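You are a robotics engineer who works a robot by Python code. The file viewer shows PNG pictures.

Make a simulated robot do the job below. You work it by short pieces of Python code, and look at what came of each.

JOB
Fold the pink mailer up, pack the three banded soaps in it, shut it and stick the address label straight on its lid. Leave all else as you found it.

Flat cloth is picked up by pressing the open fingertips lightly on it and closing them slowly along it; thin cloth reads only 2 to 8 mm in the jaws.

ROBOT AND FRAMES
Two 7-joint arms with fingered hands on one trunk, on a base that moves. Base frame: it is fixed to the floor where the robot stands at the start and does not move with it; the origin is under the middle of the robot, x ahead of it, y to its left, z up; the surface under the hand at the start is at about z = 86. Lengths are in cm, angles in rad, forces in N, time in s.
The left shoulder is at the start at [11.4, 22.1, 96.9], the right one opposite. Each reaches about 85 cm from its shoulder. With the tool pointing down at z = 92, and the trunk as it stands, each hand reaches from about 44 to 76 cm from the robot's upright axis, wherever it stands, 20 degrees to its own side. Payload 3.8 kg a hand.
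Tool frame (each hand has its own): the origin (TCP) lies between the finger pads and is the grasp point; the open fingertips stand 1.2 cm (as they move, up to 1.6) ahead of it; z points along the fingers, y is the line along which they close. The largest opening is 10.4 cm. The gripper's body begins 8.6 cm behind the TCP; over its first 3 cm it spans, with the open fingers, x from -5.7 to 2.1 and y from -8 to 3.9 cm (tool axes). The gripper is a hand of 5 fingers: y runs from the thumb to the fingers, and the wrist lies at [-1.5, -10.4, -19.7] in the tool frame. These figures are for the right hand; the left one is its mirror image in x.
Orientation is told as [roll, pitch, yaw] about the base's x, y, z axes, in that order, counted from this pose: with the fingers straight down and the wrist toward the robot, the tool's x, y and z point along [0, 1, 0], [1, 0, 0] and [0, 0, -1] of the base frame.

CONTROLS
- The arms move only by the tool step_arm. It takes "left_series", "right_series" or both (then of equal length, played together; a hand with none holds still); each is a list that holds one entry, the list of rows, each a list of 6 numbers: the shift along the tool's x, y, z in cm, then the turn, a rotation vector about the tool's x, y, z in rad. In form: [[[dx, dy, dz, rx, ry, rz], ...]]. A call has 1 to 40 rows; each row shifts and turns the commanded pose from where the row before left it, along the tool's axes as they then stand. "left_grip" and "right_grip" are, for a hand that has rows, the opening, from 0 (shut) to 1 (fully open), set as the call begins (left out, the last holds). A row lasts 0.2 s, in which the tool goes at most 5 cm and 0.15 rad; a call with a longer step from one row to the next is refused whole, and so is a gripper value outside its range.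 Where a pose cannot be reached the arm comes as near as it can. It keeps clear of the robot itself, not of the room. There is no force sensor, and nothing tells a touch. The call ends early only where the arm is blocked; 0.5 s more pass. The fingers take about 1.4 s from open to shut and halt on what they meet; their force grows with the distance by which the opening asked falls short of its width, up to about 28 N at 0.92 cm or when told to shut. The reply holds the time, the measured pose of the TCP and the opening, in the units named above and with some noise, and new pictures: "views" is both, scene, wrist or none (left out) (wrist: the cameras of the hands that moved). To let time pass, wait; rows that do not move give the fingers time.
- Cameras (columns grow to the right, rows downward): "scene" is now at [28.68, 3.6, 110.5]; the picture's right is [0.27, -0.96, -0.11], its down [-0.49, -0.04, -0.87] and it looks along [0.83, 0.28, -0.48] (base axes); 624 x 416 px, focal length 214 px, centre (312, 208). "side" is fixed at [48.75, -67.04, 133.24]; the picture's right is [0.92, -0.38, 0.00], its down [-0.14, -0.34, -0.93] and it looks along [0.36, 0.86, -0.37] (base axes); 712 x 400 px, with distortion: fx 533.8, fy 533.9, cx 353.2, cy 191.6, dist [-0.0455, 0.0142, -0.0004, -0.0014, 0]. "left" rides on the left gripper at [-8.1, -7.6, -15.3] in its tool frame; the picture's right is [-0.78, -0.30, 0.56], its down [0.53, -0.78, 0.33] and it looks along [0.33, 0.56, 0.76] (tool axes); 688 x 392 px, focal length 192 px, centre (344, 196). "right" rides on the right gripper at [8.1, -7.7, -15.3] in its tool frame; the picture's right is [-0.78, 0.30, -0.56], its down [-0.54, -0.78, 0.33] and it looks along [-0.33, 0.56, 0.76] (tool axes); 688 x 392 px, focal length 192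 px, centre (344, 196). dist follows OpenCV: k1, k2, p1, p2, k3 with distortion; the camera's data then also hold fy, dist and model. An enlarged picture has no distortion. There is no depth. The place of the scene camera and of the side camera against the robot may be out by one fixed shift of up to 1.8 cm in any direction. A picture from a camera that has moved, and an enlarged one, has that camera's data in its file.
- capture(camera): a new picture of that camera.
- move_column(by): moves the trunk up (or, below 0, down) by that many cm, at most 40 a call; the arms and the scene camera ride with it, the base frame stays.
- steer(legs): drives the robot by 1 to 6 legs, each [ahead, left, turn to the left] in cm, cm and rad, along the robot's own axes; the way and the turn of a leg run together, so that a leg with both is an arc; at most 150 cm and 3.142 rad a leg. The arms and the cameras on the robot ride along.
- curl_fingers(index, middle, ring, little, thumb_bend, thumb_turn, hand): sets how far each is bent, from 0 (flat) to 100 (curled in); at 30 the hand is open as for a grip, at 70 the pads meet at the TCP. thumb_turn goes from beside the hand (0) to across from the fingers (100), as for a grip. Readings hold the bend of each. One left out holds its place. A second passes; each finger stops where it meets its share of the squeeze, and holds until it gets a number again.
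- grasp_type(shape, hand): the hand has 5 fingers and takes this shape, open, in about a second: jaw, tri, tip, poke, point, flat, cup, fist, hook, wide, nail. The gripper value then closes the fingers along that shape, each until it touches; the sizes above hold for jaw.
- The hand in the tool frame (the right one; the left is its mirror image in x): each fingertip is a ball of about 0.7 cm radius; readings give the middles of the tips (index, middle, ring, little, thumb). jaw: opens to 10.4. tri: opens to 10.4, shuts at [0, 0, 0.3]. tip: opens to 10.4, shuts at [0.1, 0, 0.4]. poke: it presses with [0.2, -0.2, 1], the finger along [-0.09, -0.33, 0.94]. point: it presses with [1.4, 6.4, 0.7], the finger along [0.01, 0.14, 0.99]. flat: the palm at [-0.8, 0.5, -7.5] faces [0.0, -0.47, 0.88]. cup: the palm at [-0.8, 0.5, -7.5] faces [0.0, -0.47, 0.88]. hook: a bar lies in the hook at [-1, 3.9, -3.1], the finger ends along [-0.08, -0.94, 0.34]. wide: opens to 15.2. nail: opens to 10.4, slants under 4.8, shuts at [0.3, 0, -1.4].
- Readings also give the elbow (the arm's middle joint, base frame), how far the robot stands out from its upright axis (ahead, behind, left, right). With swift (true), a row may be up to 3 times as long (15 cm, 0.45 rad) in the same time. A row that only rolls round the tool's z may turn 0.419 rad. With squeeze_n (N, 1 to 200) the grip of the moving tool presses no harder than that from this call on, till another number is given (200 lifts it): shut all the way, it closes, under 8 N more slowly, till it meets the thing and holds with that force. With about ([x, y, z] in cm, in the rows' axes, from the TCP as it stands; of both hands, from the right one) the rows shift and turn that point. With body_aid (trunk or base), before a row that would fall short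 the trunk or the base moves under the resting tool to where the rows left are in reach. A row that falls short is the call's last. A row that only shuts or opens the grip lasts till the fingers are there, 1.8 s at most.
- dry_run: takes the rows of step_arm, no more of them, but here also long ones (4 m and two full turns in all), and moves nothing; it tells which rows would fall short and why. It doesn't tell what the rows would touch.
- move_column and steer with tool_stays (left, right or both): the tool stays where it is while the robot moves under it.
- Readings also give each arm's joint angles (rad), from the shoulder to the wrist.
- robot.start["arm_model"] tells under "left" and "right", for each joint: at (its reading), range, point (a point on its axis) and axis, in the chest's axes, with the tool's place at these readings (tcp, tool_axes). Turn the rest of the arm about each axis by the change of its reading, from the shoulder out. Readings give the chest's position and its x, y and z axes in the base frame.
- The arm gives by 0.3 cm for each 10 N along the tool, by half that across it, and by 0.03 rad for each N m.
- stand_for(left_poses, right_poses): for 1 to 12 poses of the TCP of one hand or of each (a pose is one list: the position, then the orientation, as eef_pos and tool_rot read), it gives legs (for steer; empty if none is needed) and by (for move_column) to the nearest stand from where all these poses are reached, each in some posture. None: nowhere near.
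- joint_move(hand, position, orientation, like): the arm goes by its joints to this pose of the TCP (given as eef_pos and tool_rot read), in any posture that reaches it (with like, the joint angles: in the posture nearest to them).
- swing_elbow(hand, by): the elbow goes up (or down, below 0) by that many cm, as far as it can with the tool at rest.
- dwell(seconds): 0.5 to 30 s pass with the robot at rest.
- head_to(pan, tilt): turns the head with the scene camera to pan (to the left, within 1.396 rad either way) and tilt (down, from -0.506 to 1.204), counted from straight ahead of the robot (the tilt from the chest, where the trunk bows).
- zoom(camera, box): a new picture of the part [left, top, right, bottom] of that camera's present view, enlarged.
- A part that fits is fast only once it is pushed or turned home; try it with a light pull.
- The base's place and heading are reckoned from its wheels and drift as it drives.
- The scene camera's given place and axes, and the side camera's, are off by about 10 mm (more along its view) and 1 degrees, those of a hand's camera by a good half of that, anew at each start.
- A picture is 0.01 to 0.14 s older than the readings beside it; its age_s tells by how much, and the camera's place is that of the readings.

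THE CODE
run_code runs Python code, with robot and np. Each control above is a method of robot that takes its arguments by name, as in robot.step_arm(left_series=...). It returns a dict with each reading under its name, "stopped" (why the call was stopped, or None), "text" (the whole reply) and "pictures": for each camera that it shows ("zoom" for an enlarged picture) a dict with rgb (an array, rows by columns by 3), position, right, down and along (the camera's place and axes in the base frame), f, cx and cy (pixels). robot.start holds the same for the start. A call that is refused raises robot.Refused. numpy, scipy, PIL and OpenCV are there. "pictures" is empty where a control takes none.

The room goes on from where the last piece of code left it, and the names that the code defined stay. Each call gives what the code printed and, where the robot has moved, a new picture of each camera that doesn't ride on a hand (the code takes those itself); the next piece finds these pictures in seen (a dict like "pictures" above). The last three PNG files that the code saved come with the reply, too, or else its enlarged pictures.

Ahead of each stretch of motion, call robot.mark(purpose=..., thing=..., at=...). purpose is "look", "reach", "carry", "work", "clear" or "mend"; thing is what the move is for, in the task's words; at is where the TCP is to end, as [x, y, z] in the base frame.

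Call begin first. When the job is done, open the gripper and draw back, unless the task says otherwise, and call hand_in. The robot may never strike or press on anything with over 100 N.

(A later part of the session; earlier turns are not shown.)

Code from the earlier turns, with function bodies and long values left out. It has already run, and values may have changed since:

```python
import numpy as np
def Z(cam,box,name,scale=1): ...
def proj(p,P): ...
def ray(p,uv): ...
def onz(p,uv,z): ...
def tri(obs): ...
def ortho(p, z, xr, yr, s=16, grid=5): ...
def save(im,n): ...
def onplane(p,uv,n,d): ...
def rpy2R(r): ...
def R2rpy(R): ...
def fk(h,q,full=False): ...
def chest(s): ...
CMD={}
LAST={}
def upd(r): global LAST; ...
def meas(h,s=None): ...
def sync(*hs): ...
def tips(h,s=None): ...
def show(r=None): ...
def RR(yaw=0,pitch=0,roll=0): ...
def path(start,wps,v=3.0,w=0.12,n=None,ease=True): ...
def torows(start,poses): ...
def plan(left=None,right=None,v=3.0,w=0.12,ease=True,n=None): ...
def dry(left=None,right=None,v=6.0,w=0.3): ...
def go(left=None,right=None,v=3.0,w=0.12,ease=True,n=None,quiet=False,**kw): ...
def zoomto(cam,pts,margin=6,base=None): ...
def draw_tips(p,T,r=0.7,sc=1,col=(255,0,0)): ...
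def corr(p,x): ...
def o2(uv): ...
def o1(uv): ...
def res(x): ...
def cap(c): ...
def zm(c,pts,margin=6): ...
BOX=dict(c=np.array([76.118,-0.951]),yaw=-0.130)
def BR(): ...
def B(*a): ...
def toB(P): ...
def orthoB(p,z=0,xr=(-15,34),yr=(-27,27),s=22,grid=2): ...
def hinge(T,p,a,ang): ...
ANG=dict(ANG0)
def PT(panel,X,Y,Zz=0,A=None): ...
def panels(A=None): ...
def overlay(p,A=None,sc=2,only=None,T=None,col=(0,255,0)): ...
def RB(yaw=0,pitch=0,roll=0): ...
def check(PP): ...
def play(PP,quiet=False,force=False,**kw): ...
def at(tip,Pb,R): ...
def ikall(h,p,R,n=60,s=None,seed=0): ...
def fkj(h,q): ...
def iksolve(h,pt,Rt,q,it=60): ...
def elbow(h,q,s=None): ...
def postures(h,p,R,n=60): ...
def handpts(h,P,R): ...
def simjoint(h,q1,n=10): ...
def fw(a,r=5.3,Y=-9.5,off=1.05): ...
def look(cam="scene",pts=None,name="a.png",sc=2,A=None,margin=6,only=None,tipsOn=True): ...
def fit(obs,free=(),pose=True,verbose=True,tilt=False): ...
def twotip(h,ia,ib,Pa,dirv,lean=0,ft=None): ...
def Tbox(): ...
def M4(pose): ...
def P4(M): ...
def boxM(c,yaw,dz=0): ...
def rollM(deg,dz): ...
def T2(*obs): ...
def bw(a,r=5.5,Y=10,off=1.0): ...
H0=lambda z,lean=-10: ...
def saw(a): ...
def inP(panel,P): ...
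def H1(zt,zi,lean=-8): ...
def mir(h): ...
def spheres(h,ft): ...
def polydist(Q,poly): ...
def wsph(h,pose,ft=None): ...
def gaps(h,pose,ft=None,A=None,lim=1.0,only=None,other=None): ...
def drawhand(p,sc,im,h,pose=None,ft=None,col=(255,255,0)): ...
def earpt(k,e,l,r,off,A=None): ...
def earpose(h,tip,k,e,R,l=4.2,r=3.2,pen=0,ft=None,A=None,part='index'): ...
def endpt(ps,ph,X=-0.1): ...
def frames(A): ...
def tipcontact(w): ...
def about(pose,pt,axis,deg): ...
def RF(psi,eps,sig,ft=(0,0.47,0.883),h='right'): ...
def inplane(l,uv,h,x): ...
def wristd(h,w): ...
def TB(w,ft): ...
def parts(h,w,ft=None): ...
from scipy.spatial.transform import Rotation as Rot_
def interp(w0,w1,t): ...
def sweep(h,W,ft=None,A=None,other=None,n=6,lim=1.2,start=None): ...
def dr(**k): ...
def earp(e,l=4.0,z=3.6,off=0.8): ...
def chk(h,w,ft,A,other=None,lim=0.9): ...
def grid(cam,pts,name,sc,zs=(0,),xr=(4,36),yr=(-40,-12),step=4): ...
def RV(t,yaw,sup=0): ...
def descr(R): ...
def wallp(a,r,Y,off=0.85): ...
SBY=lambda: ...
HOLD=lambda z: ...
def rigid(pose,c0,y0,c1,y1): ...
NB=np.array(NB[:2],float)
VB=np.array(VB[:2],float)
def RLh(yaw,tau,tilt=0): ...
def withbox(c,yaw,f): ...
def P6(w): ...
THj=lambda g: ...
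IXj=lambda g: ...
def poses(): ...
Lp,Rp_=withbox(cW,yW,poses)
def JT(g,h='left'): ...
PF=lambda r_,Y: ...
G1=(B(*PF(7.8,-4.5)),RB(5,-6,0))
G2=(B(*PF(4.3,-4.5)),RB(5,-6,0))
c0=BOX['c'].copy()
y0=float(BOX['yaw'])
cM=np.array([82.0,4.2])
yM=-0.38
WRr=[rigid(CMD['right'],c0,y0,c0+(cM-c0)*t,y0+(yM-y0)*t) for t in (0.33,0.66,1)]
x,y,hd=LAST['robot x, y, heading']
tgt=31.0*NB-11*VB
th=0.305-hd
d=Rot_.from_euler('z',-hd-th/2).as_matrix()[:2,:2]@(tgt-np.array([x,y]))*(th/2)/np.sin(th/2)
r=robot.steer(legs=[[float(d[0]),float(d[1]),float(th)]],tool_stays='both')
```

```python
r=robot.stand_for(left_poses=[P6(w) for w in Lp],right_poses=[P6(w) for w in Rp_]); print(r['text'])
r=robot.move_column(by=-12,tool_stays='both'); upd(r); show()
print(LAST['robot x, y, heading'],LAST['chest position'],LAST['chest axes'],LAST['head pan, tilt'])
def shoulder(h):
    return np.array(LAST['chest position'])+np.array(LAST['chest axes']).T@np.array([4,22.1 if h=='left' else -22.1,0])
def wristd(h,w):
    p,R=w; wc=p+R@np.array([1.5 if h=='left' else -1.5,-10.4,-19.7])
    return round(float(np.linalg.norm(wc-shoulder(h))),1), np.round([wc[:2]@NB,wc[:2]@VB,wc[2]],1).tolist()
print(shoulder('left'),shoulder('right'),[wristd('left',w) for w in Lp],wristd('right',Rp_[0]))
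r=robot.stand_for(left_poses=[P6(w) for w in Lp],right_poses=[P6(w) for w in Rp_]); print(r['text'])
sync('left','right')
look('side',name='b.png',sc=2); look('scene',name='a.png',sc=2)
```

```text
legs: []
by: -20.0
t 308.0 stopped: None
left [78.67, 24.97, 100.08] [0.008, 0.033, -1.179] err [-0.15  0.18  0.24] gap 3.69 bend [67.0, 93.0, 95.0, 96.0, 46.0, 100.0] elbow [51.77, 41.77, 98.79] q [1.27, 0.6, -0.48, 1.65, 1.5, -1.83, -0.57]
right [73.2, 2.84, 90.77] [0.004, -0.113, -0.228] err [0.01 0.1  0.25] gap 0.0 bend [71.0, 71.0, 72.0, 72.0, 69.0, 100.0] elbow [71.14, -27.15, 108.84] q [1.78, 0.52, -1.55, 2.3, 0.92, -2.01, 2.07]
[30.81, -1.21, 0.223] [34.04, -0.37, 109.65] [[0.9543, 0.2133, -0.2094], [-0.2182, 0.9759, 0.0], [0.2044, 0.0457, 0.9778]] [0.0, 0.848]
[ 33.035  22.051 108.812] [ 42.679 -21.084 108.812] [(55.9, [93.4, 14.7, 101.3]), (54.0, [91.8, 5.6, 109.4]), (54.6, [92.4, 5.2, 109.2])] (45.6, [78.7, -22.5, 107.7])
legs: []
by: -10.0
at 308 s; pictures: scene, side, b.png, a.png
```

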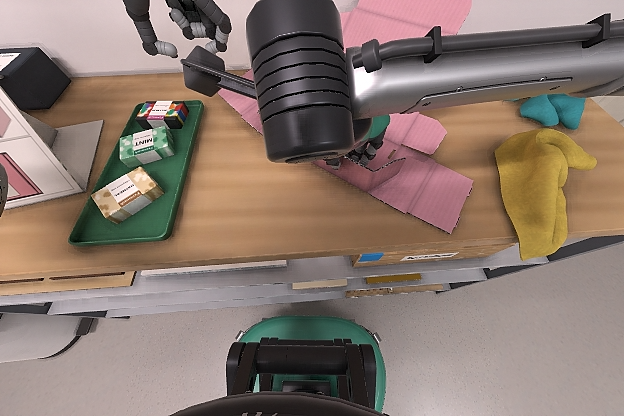

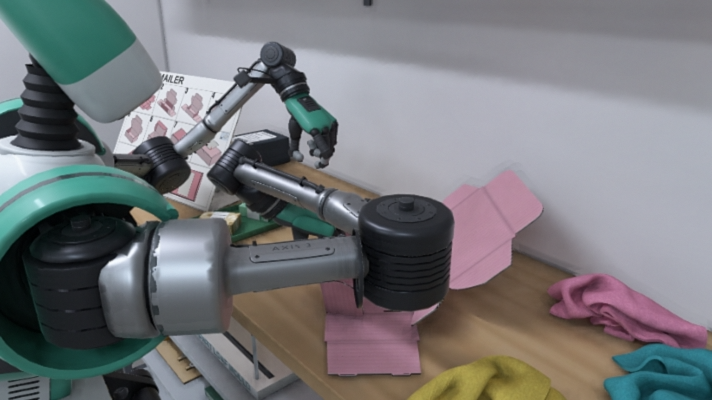

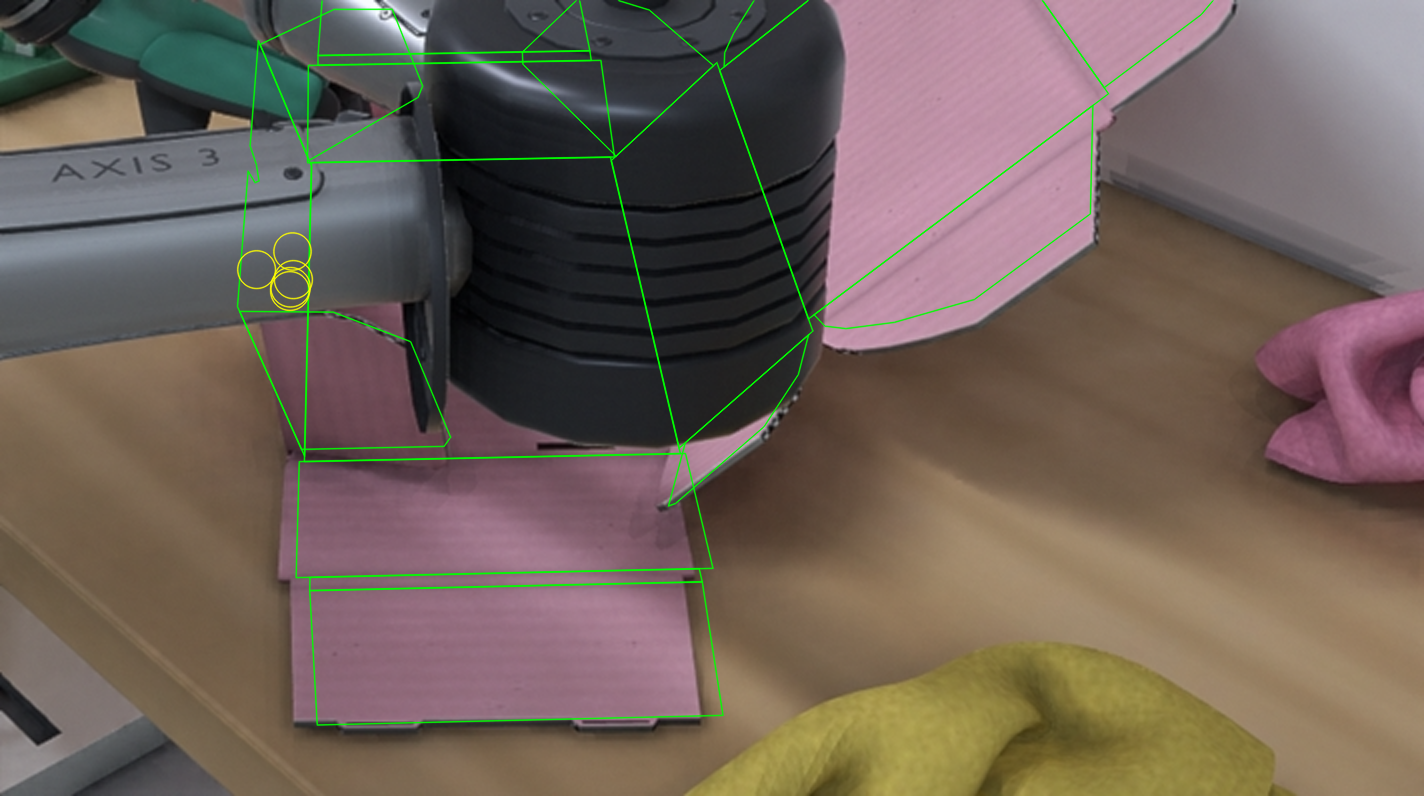

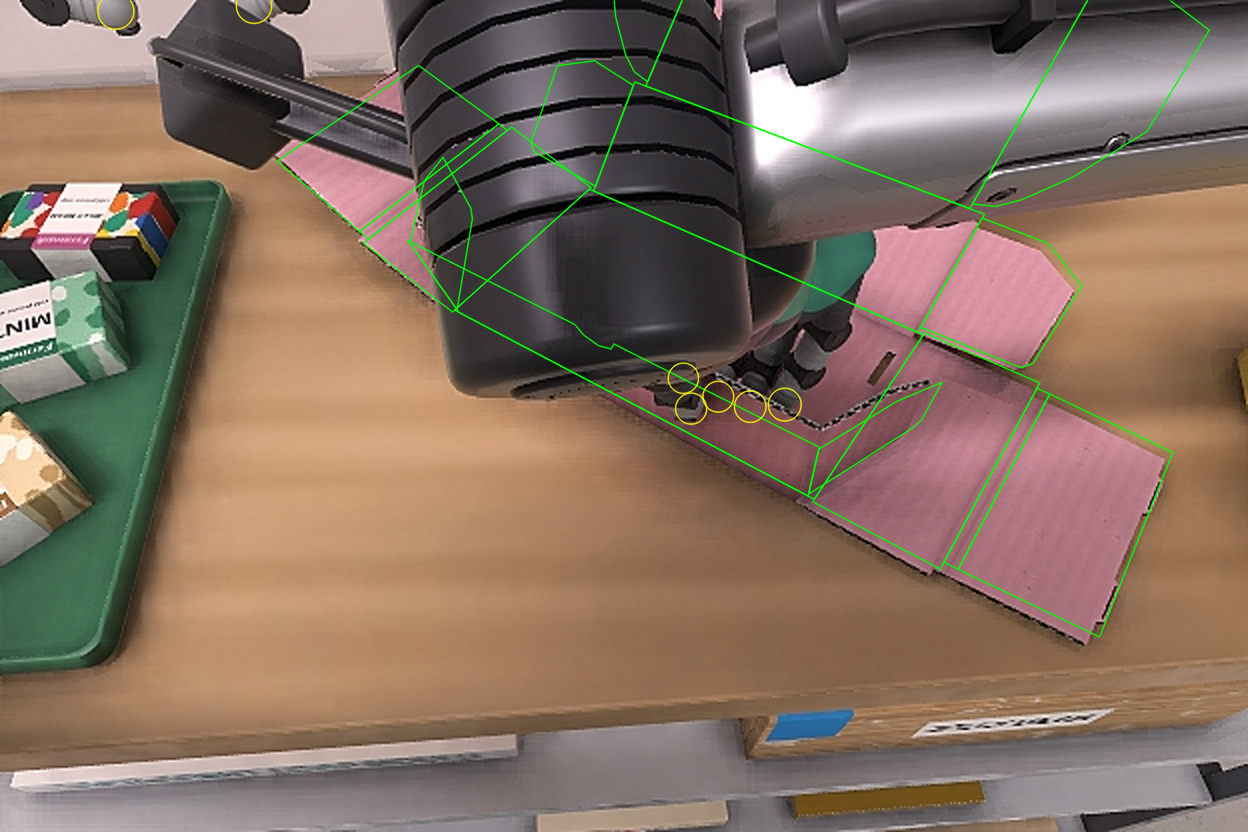

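```python
o=dict(BOX)
fit([('b',(293,723),'iR',-6.05,-24.78),('b',(701,716),'iR',6.05,-24.78),('b',(279,579),'oR',-6.8,-17.8),('b',(695,577),'oR',6.8,-17.8),('b',(576,446),'base',3.5,-10.66)],free=())
fit([('a',(1085,643),'iR',-6.05,-24.78),('a',(1165,459),'iR',6.05,-24.78),('a',(931,574),'oR',-6.8,-17.8),('a',(881,368),'base',3.5,-10.66),('a',(818,428),'eFR',-12.9,-11),('a',(928,381),'eFR',-11.3,-17.2),('a',(280,163),'iL',-6.05,24.78),('a',(359,241),'oL',-6.8,17.8),('a',(1074,290),'eBR',11.3,-17.2),('a',(1028,368),'eBR',7.3,-17.2)],free=('F','eFR','oL','Bk','eBR'))
look('left',name='d.png',sc=2); look('right',name='c.png',sc=2)
for w in Lp: print(np.round(np.array([q for q in ikall('left',w[0],w[1],n=30)][:3]),2))
```

```text
BOX [81.68  4.22] -0.3953 {} res [0.06 0.11 0.07 0.16 0.04]
BOX [81.92  4.51] -0.4004 {'F': 80.9, 'eFR': 66.1, 'oL': 14.2, 'Bk': 44.7, 'eBR': 19.1} res [0.05 0.06 0.2  0.07 0.03 0.13 0.12 0.09 0.11 0.09]
[[ 2.11 -0.21  2.5   1.1  -1.04 -1.66 -2.34]
 [ 2.13 -0.18  2.56  1.1  -1.1  -1.63 -2.35]
 [-1.15  2.5   0.92  1.1   0.46  0.92  1.03]]
[[-1.05  2.56  1.07  1.24 -0.62  0.72  1.79]
 [ 1.14 -0.09  0.09  1.24 -2.55  1.71  1.77]
 [ 1.48  0.57 -1.04  1.24  1.63 -1.12 -1.08]]
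[[-1.13  2.57  1.19  1.2  -0.84  0.81  1.88]
 [ 1.15 -0.05  0.02  1.2  -2.57  1.71  1.76]
 [ 1.49  0.54 -1.05  1.2   1.56 -1.18 -1.09]]
at 308 s; pictures: d.png, c.png
```

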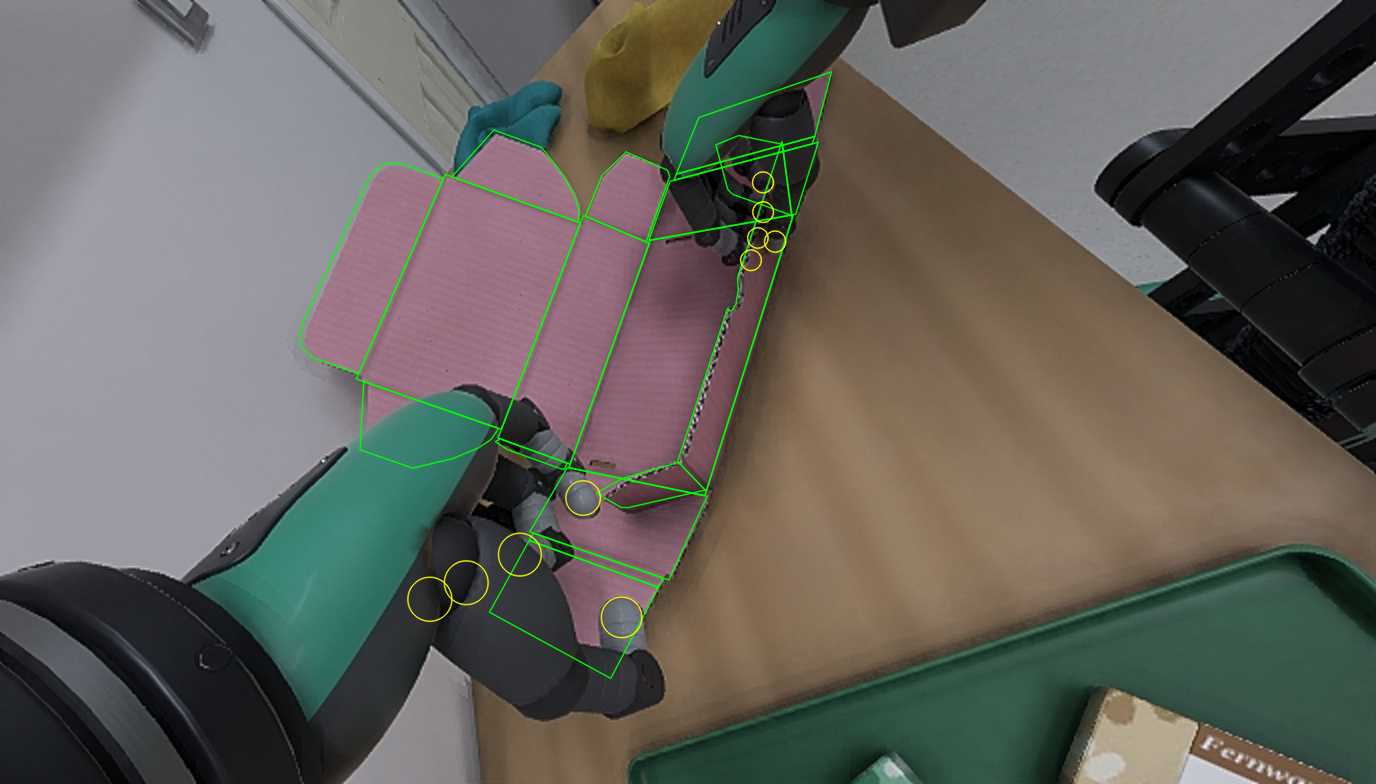

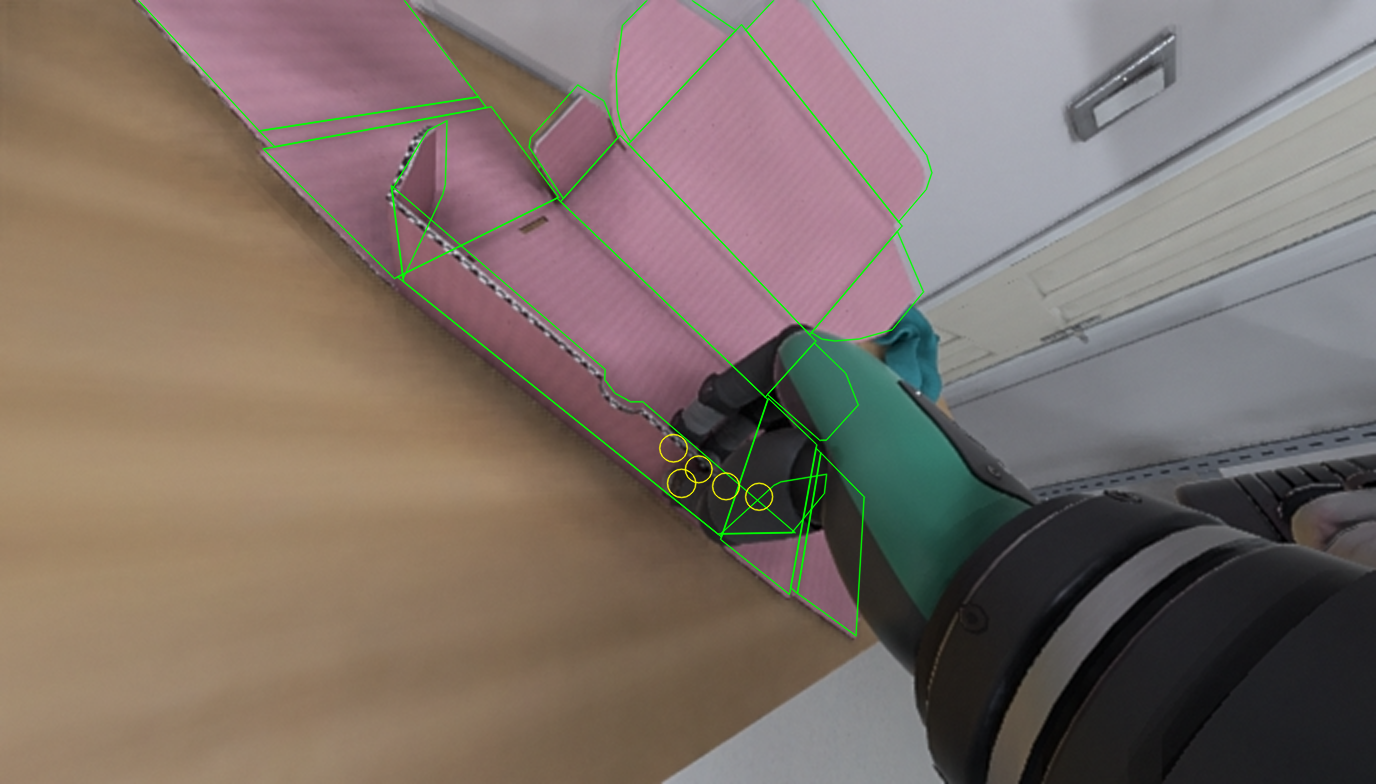

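```python
ftLn=np.array(LAST['left_fingertips']); THn_=ftLn[4]
W=[at(THn_,(-4.0,26.3,7),RLh(-52,18)), at(THn_,(-3.7,26.0,1.9),RLh(-55,22)), at(THn_,(-2.0,23.0,1.6),RLh(-55,22))]
for w in W: chk('left',w,ftLn,ANG); print(wristd('left',w))
robot.mark(purpose='reach',thing='pink mailer left side panel',at=np.round(W[-1][0],1).tolist())
go(left=W,v=2.2)
look('left',name='d.png',sc=2); look('scene',name='a.png',sc=2)
```

```text
[[-1.0, 22.4, 8.6], [-2.4, 26.0, 10.8], [-1.5, 27.5, 11.5], [-0.8, 28.4, 12.0], [-4.0, 26.3, 7.0]] 57.7
     {}
(57.7, [95.7, 15.3, 108.4])
[[-1.0, 22.0, 3.8], [-2.3, 25.9, 5.8], [-1.3, 27.3, 6.5], [-0.6, 28.2, 6.9], [-3.7, 26.0, 1.9]] 58.9
     {'iL:index': 0.41}
(58.9, [96.5, 15.8, 102.4])
[[0.7, 19.0, 3.5], [-0.6, 22.9, 5.5], [0.4, 24.3, 6.2], [1.1, 25.2, 6.6], [-2.0, 23.0, 1.6]] 58.1
     {'iL:thumb': 0.28}
(58.1, [95.9, 12.4, 102.1])
t 310.7 stopped: None
left [89.74, 23.47, 87.44] [-0.004, -0.382, -1.354] err [-0.08 -0.12 -0.26] gap 3.69 bend [67.0, 93.0, 95.0, 96.0, 46.0, 100.0] elbow [55.33, 36.41, 96.39] q [1.22, 0.36, -0.48, 0.93, 1.62, -1.59, -1.29]
right [73.19, 2.9, 90.78] [0.004, -0.112, -0.228] err [-0.01  0.06  0.01] gap 0.0 bend [70.0, 71.0, 72.0, 72.0, 69.0, 100.0] elbow [71.14, -27.15, 108.84] q [1.77, 0.52, -1.56, 2.29, 0.92, -2.01, 2.07]
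at 311 s; pictures: scene, side, d.png, a.png
```

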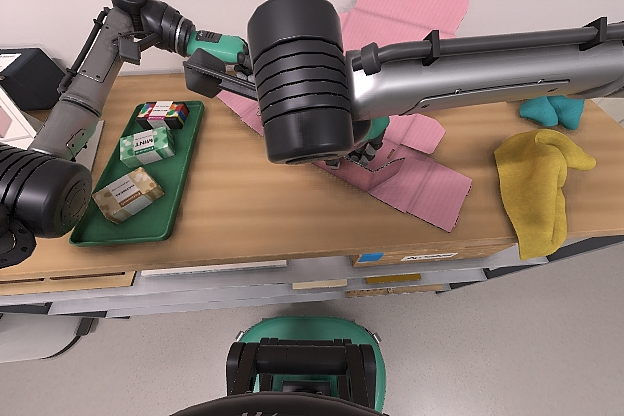

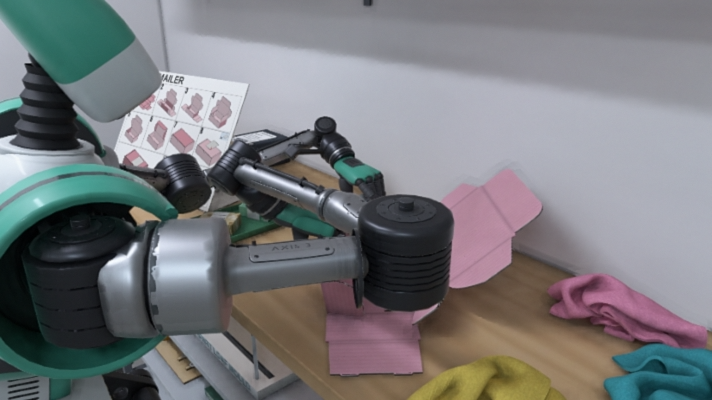

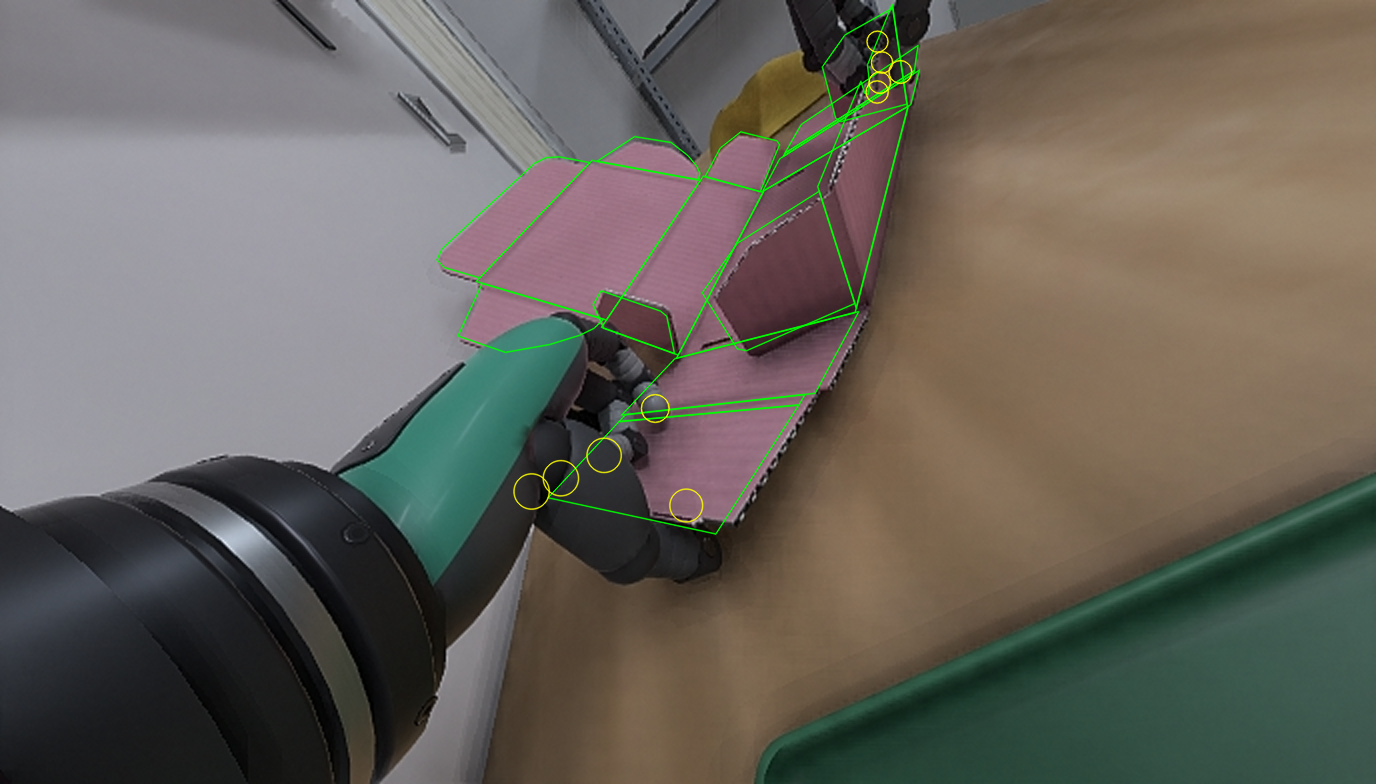

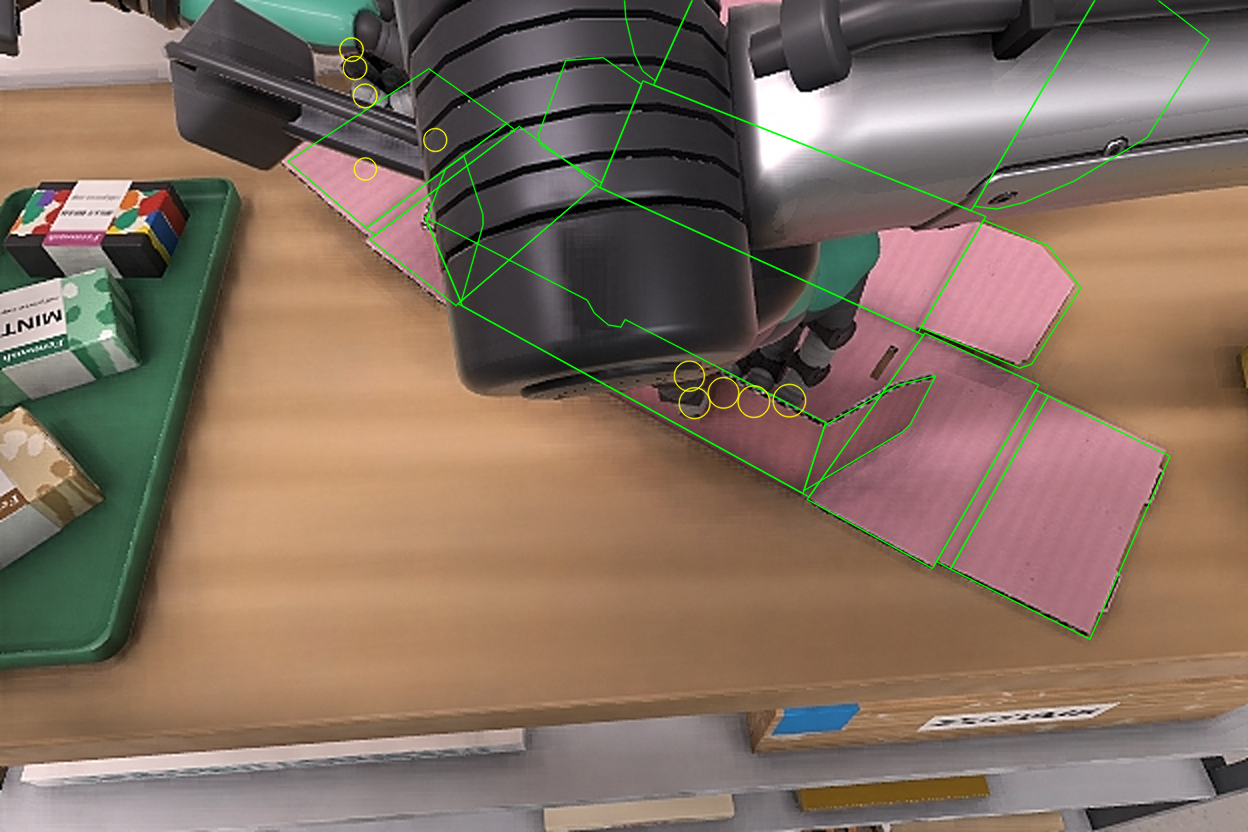

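```python
def armfk(h,q):
    am=robot.start['arm_model'][h]; at0=np.array(am['at']); P=np.array(am['point'],float); Ax=np.array(am['axis'],float)
    R=np.eye(3); t=np.zeros(3); pts=[]; axs=[]
    for i in range(7):
        p=R@P[i]+t; a=R@Ax[i]; pts.append(p); axs.append(a)
        Ri=Rot_.from_rotvec(a*(q[i]-at0[i])).as_matrix(); R=Ri@R; t=Ri@(t-p)+p
    C=np.array(LAST['chest axes']).T; c=np.array(LAST['chest position'])
    TA=np.array(am['tool_axes'],float)
    return c+C@(R@np.array(am['tcp'])+t), C@R@TA.T, np.array([c+C@p for p in pts]), np.array([C@a for a in axs])
p,R,pts,axs=armfk('left',LAST['left_joint angles']); print(np.round(p,1),LAST['left_eef_pos'],np.round(R-meas('left')[1],2).max(),np.round(pts[3],1),LAST['left_elbow'])
def predict(h,W,n=6,q=None):
    q=np.array(LAST[h+'_joint angles'] if q is None else q,float); rg=np.array(robot.start['arm_model'][h]['range']); W=[CMD[h]]+list(W)
    for i in range(len(W)-1):
        for t in np.linspace(0,1,n+1)[1:]:
            w=interp(W[i],W[i+1],t)
            for it in range(8):
                p,R,pts,axs=armfk(h,q); e=np.r_[(w[0]-p)/30,Rot_.from_matrix(w[1]@R.T).as_rotvec()]
                J=np.vstack([np.cross(axs,p-pts).T/30,axs.T]); q=np.clip(q+J.T@np.linalg.solve(J@J.T+1e-4*np.eye(6),e),rg[:,0],rg[:,1])
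        E=pts[3]; print(i,'elbow NB,VB,z',np.round([E[:2]@NB,E[:2]@VB,E[2]],1),'q',np.round(q,2),'err',round(float(np.linalg.norm(e)*30),1))
    return q
def sidep(th,r,off,X):
    a=np.radians(th); return (X,11.33+r*np.cos(a)+off*np.sin(a),r*np.sin(a)-off*np.cos(a))
W=[at(THn_,sidep(t,r,1.0,-2),RLh(-55,ta)) for t,r,ta in [(22,12.0,22),(35,11.9,22),(48,11.9,23),(60,11.9,24)]]
predict('left',W)
robot.mark(purpose='work',thing='pink mailer left side panel (raise)',at=np.round(W[-1][0],1).tolist())
go(left=W,v=1.6)
A=dict(ANG,oL=60,eFL=80)
look('left',name='d.png',sc=2,A=A); look('right',name='c.png',sc=2,A=A)
```

```text
[89.6 23.5 87.6] [89.74, 23.47, 87.44] -0.0 [55.3 36.1 96.5] [55.33, 36.41, 96.39]
0 elbow NB,VB,z [64.  17.8 97.3] q [ 1.25  0.36 -0.47  0.94  1.63 -1.61 -1.26] err 0.0
1 elbow NB,VB,z [64.  18.  97.4] q [ 1.26  0.36 -0.47  1.01  1.63 -1.61 -1.18] err 0.0
2 elbow NB,VB,z [63.9 18.1 97.3] q [ 1.25  0.37 -0.46  1.1   1.64 -1.61 -1.11] err 0.0
3 elbow NB,VB,z [63.8 18.1 96.9] q [ 1.24  0.36 -0.45  1.18  1.65 -1.59 -1.03] err 0.0
t 312.8 stopped: None
left [87.83, 19.12, 95.81] [-0.002, -0.414, -1.36] err [-0.1  0.  -0.2] gap 3.66 bend [67.0, 93.0, 95.0, 96.0, 46.0, 100.0] elbow [55.61, 36.83, 96.97] q [1.24, 0.38, -0.47, 1.19, 1.67, -1.58, -1.03]
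right [73.19, 2.88, 90.77] [0.004, -0.113, -0.228] err [-0.01  0.04  0.  ] gap 0.0 bend [71.0, 71.0, 72.0, 72.0, 69.0, 100.0] elbow [71.14, -27.15, 108.84] q [1.77, 0.52, -1.56, 2.29, 0.92, -2.01, 2.07]
at 313 s; pictures: scene, side, d.png, c.png
```

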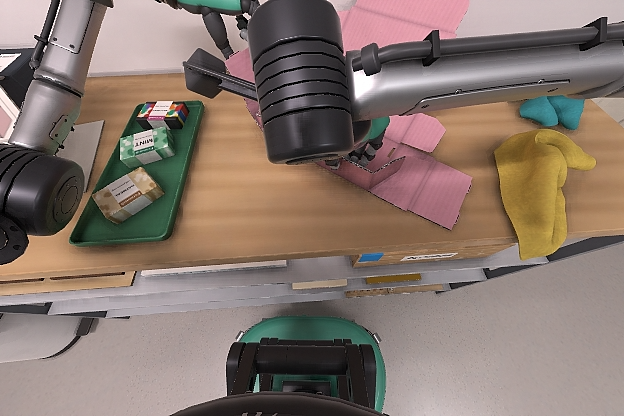

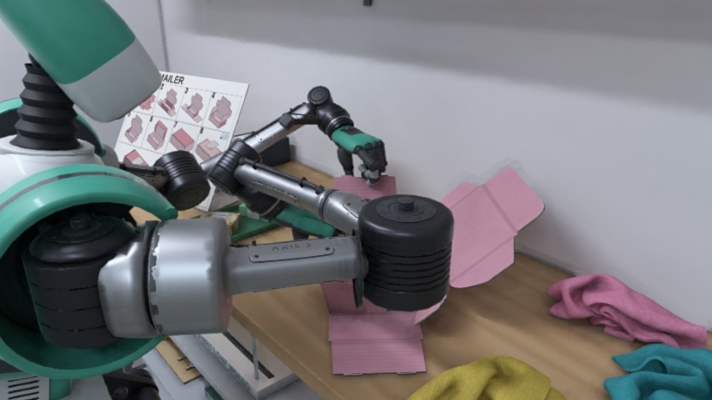

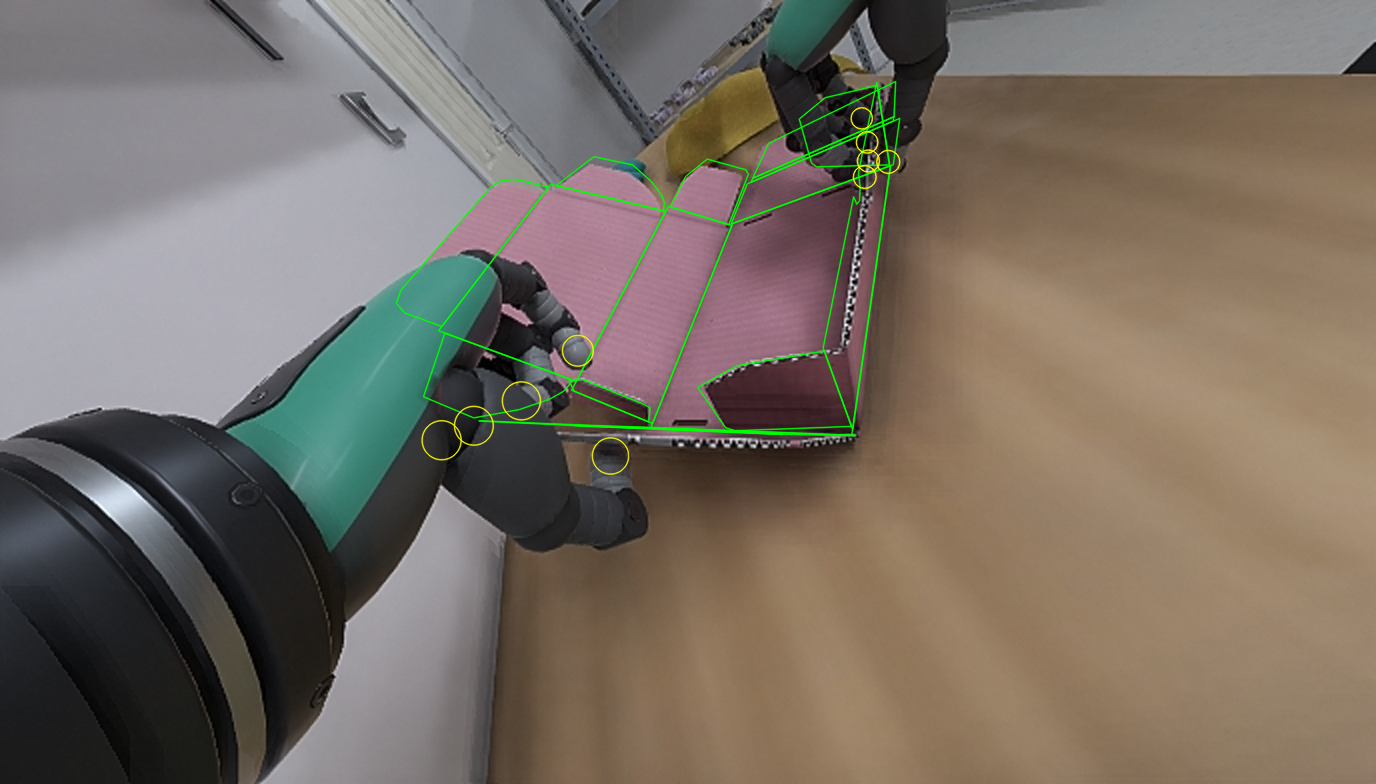

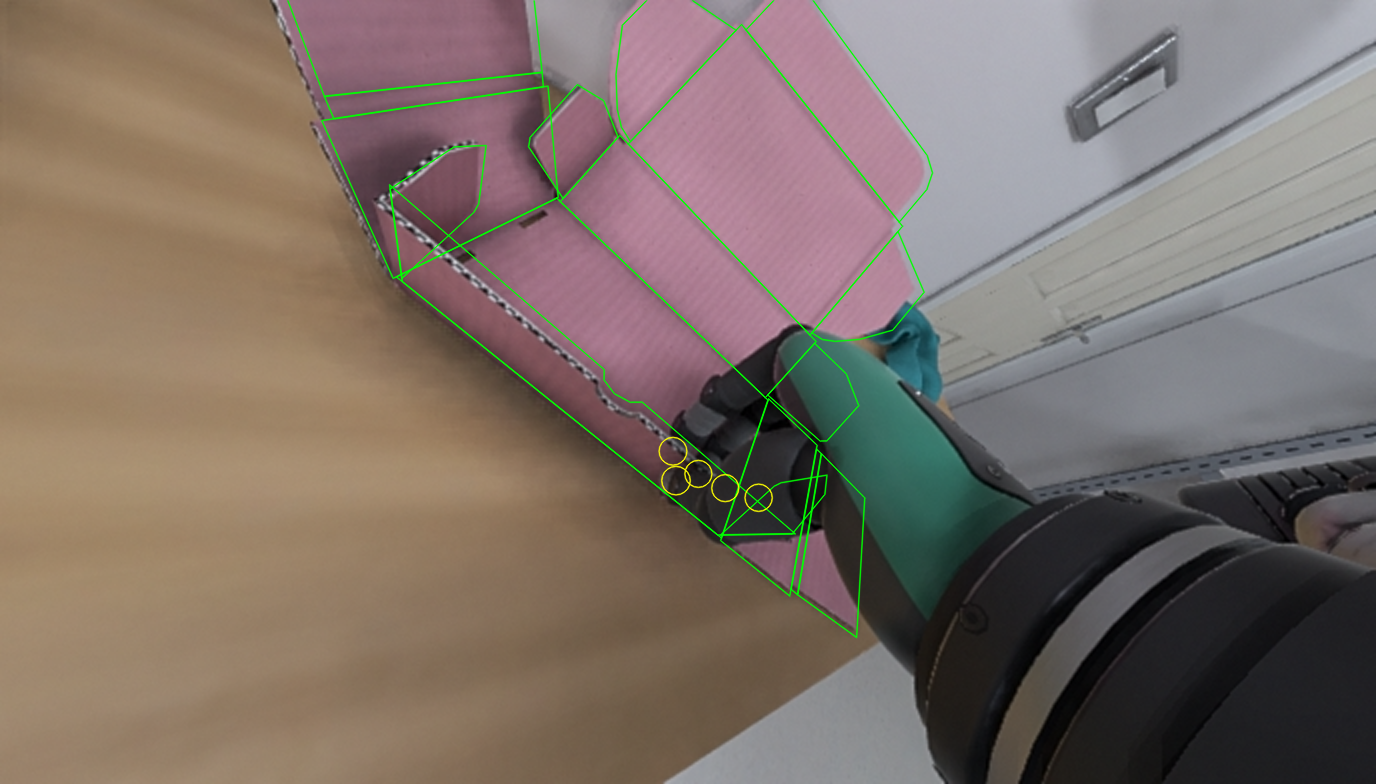

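```python
W=[at(THn_,(-2.4,21.0,10.0),RLh(-55,24)), at(THn_,(-3.2,25.0,11.3),RLh(-57,25))]
robot.mark(purpose='reach',thing='pink mailer left inner wall (get the fingers outside it)',at=np.round(W[-1][0],1).tolist())
go(left=W,v=2.0,quiet=True)
r=robot.grasp_type(shape='jaw',hand='left'); upd(r); show()
print(TB(meas('left'),LAST['left_fingertips']))
A=dict(ANG,oL=50,eFL=75,F=76)
look('left',name='d.png',sc=2,A=A); look('right',name='c.png',sc=2,A=A)
g=0.45; ftJ=JT(g)
W=[at(IXj(g),(-2.2,22.3,11.8),RLh(-60,26)),at(IXj(g),(-2.2,21.0,8.5),RLh(-65,31)),at(IXj(g),(-2.2,16,9.3),RLh(-72,36)),at(IXj(g),(-2.2,11.5,9.4),RLh(-78,40)),at(THj(g),(-2.5,12.35,4.7),RLh(-80,40))]
for w,th,ph in zip(W,(50,50,62,72,90),(0,0,10,50,70)):
    chk('left',w,ftJ,dict(A,oL=th,sL=ph/2,iL=ph/2,eFL=88,eBL=90),('right',meas('right'))); print(wristd('left',w))
predict('left',W)
```

```text
t 315.4 stopped: None
left [89.35, 25.78, 97.4] [-0.007, -0.436, -1.392] err [-0.05 -0.09 -0.15] gap 9.54 bend [31.0, 35.0, 36.0, 41.0, 33.0, 97.0] elbow [56.99, 37.1, 101.55] q [1.4, 0.38, -0.44, 0.86, 1.7, -1.73, -1.23]
right [73.19, 2.88, 90.76] [0.004, -0.112, -0.227] err [-0.01  0.04 -0.01] gap 0.0 bend [71.0, 71.0, 72.0, 72.0, 69.0, 100.0] elbow [71.14, -27.15, 108.84] q [1.77, 0.52, -1.56, 2.29, 0.92, -2.01, 2.07]
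[[1.0, 17.7, 13.1], [2.2, 19.0, 12.8], [3.4, 20.0, 12.9], [4.2, 21.7, 14.2], [-4.3, 26.8, 8.4]]
[[-2.2, 22.3, 11.8], [-0.7, 23.2, 11.7], [0.6, 24.1, 12.1], [1.6, 25.4, 13.5], [-4.5, 27.5, 9.1]] 60.6
     {'other index/cam': 23.5}
(60.6, [98.1, 18.3, 110.3])
[[-2.2, 21.0, 8.5], [-0.7, 21.7, 8.4], [0.8, 22.5, 8.8], [1.8, 23.9, 10.1], [-3.9, 26.1, 5.4]] 61.8
     {'iL:index': 0.54, 'other index/index': 23.4}
(61.8, [99.3, 17.7, 105.2])
[[-2.2, 16.0, 9.3], [-0.6, 16.5, 9.2], [0.9, 17.2, 9.6], [2.1, 18.5, 10.8], [-3.2, 21.0, 5.7]] 61.0
     {'iL:middle': -0.55, 'iL:ring': 0.37, 'iL:index': -0.48, 'other index/index': 18.5}
(61.0, [98.8, 13.5, 104.0])
[[-2.2, 11.5, 9.4], [-0.5, 11.9, 9.3], [1.0, 12.4, 9.7], [2.3, 13.7, 10.8], [-2.6, 16.3, 5.4]] 60.5
     {'iL:middle': -0.72, 'iL:ring': -0.08, 'iL:index': -0.56, 'other index/index': 14.1}
(60.5, [98.2, 9.3, 102.5])
[[-2.3, 7.6, 8.6], [-0.6, 7.9, 8.6], [1.0, 8.3, 8.9], [2.3, 9.6, 10.1], [-2.5, 12.4, 4.7]] 58.9
     {'eFL:thumb': 0.32, 'oL:thumb': 0.17, 'iL:middle': -0.48, 'iL:ring': 0.03, 'iL:index': -0.54, 'other index/index': 10.3}
(58.9, [96.2, 5.9, 101.8])
0 elbow NB,VB,z [ 65.9  18.1 103.5] q [ 1.49  0.37 -0.45  0.65  1.71 -1.82 -1.37] err 0.0
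1 elbow NB,VB,z [ 66.4  16.  103.9] q [ 1.51  0.3  -0.45  0.44  1.72 -1.87 -1.56] err 0.0
2 elbow NB,VB,z [ 66.   15.  101.3] q [ 1.42  0.26 -0.42  0.58  1.8  -1.91 -1.5 ] err 0.0
3 elbow NB,VB,z [65.7 13.4 99.5] q [ 1.36  0.2  -0.4   0.66  1.85 -1.93 -1.47] err 0.0
4 elbow NB,VB,z [64.5 13.  96.6] q [ 1.25  0.18 -0.41  0.85  1.86 -1.88 -1.39] err 0.0
at 318 s; pictures: scene, side, d.png, c.png
```

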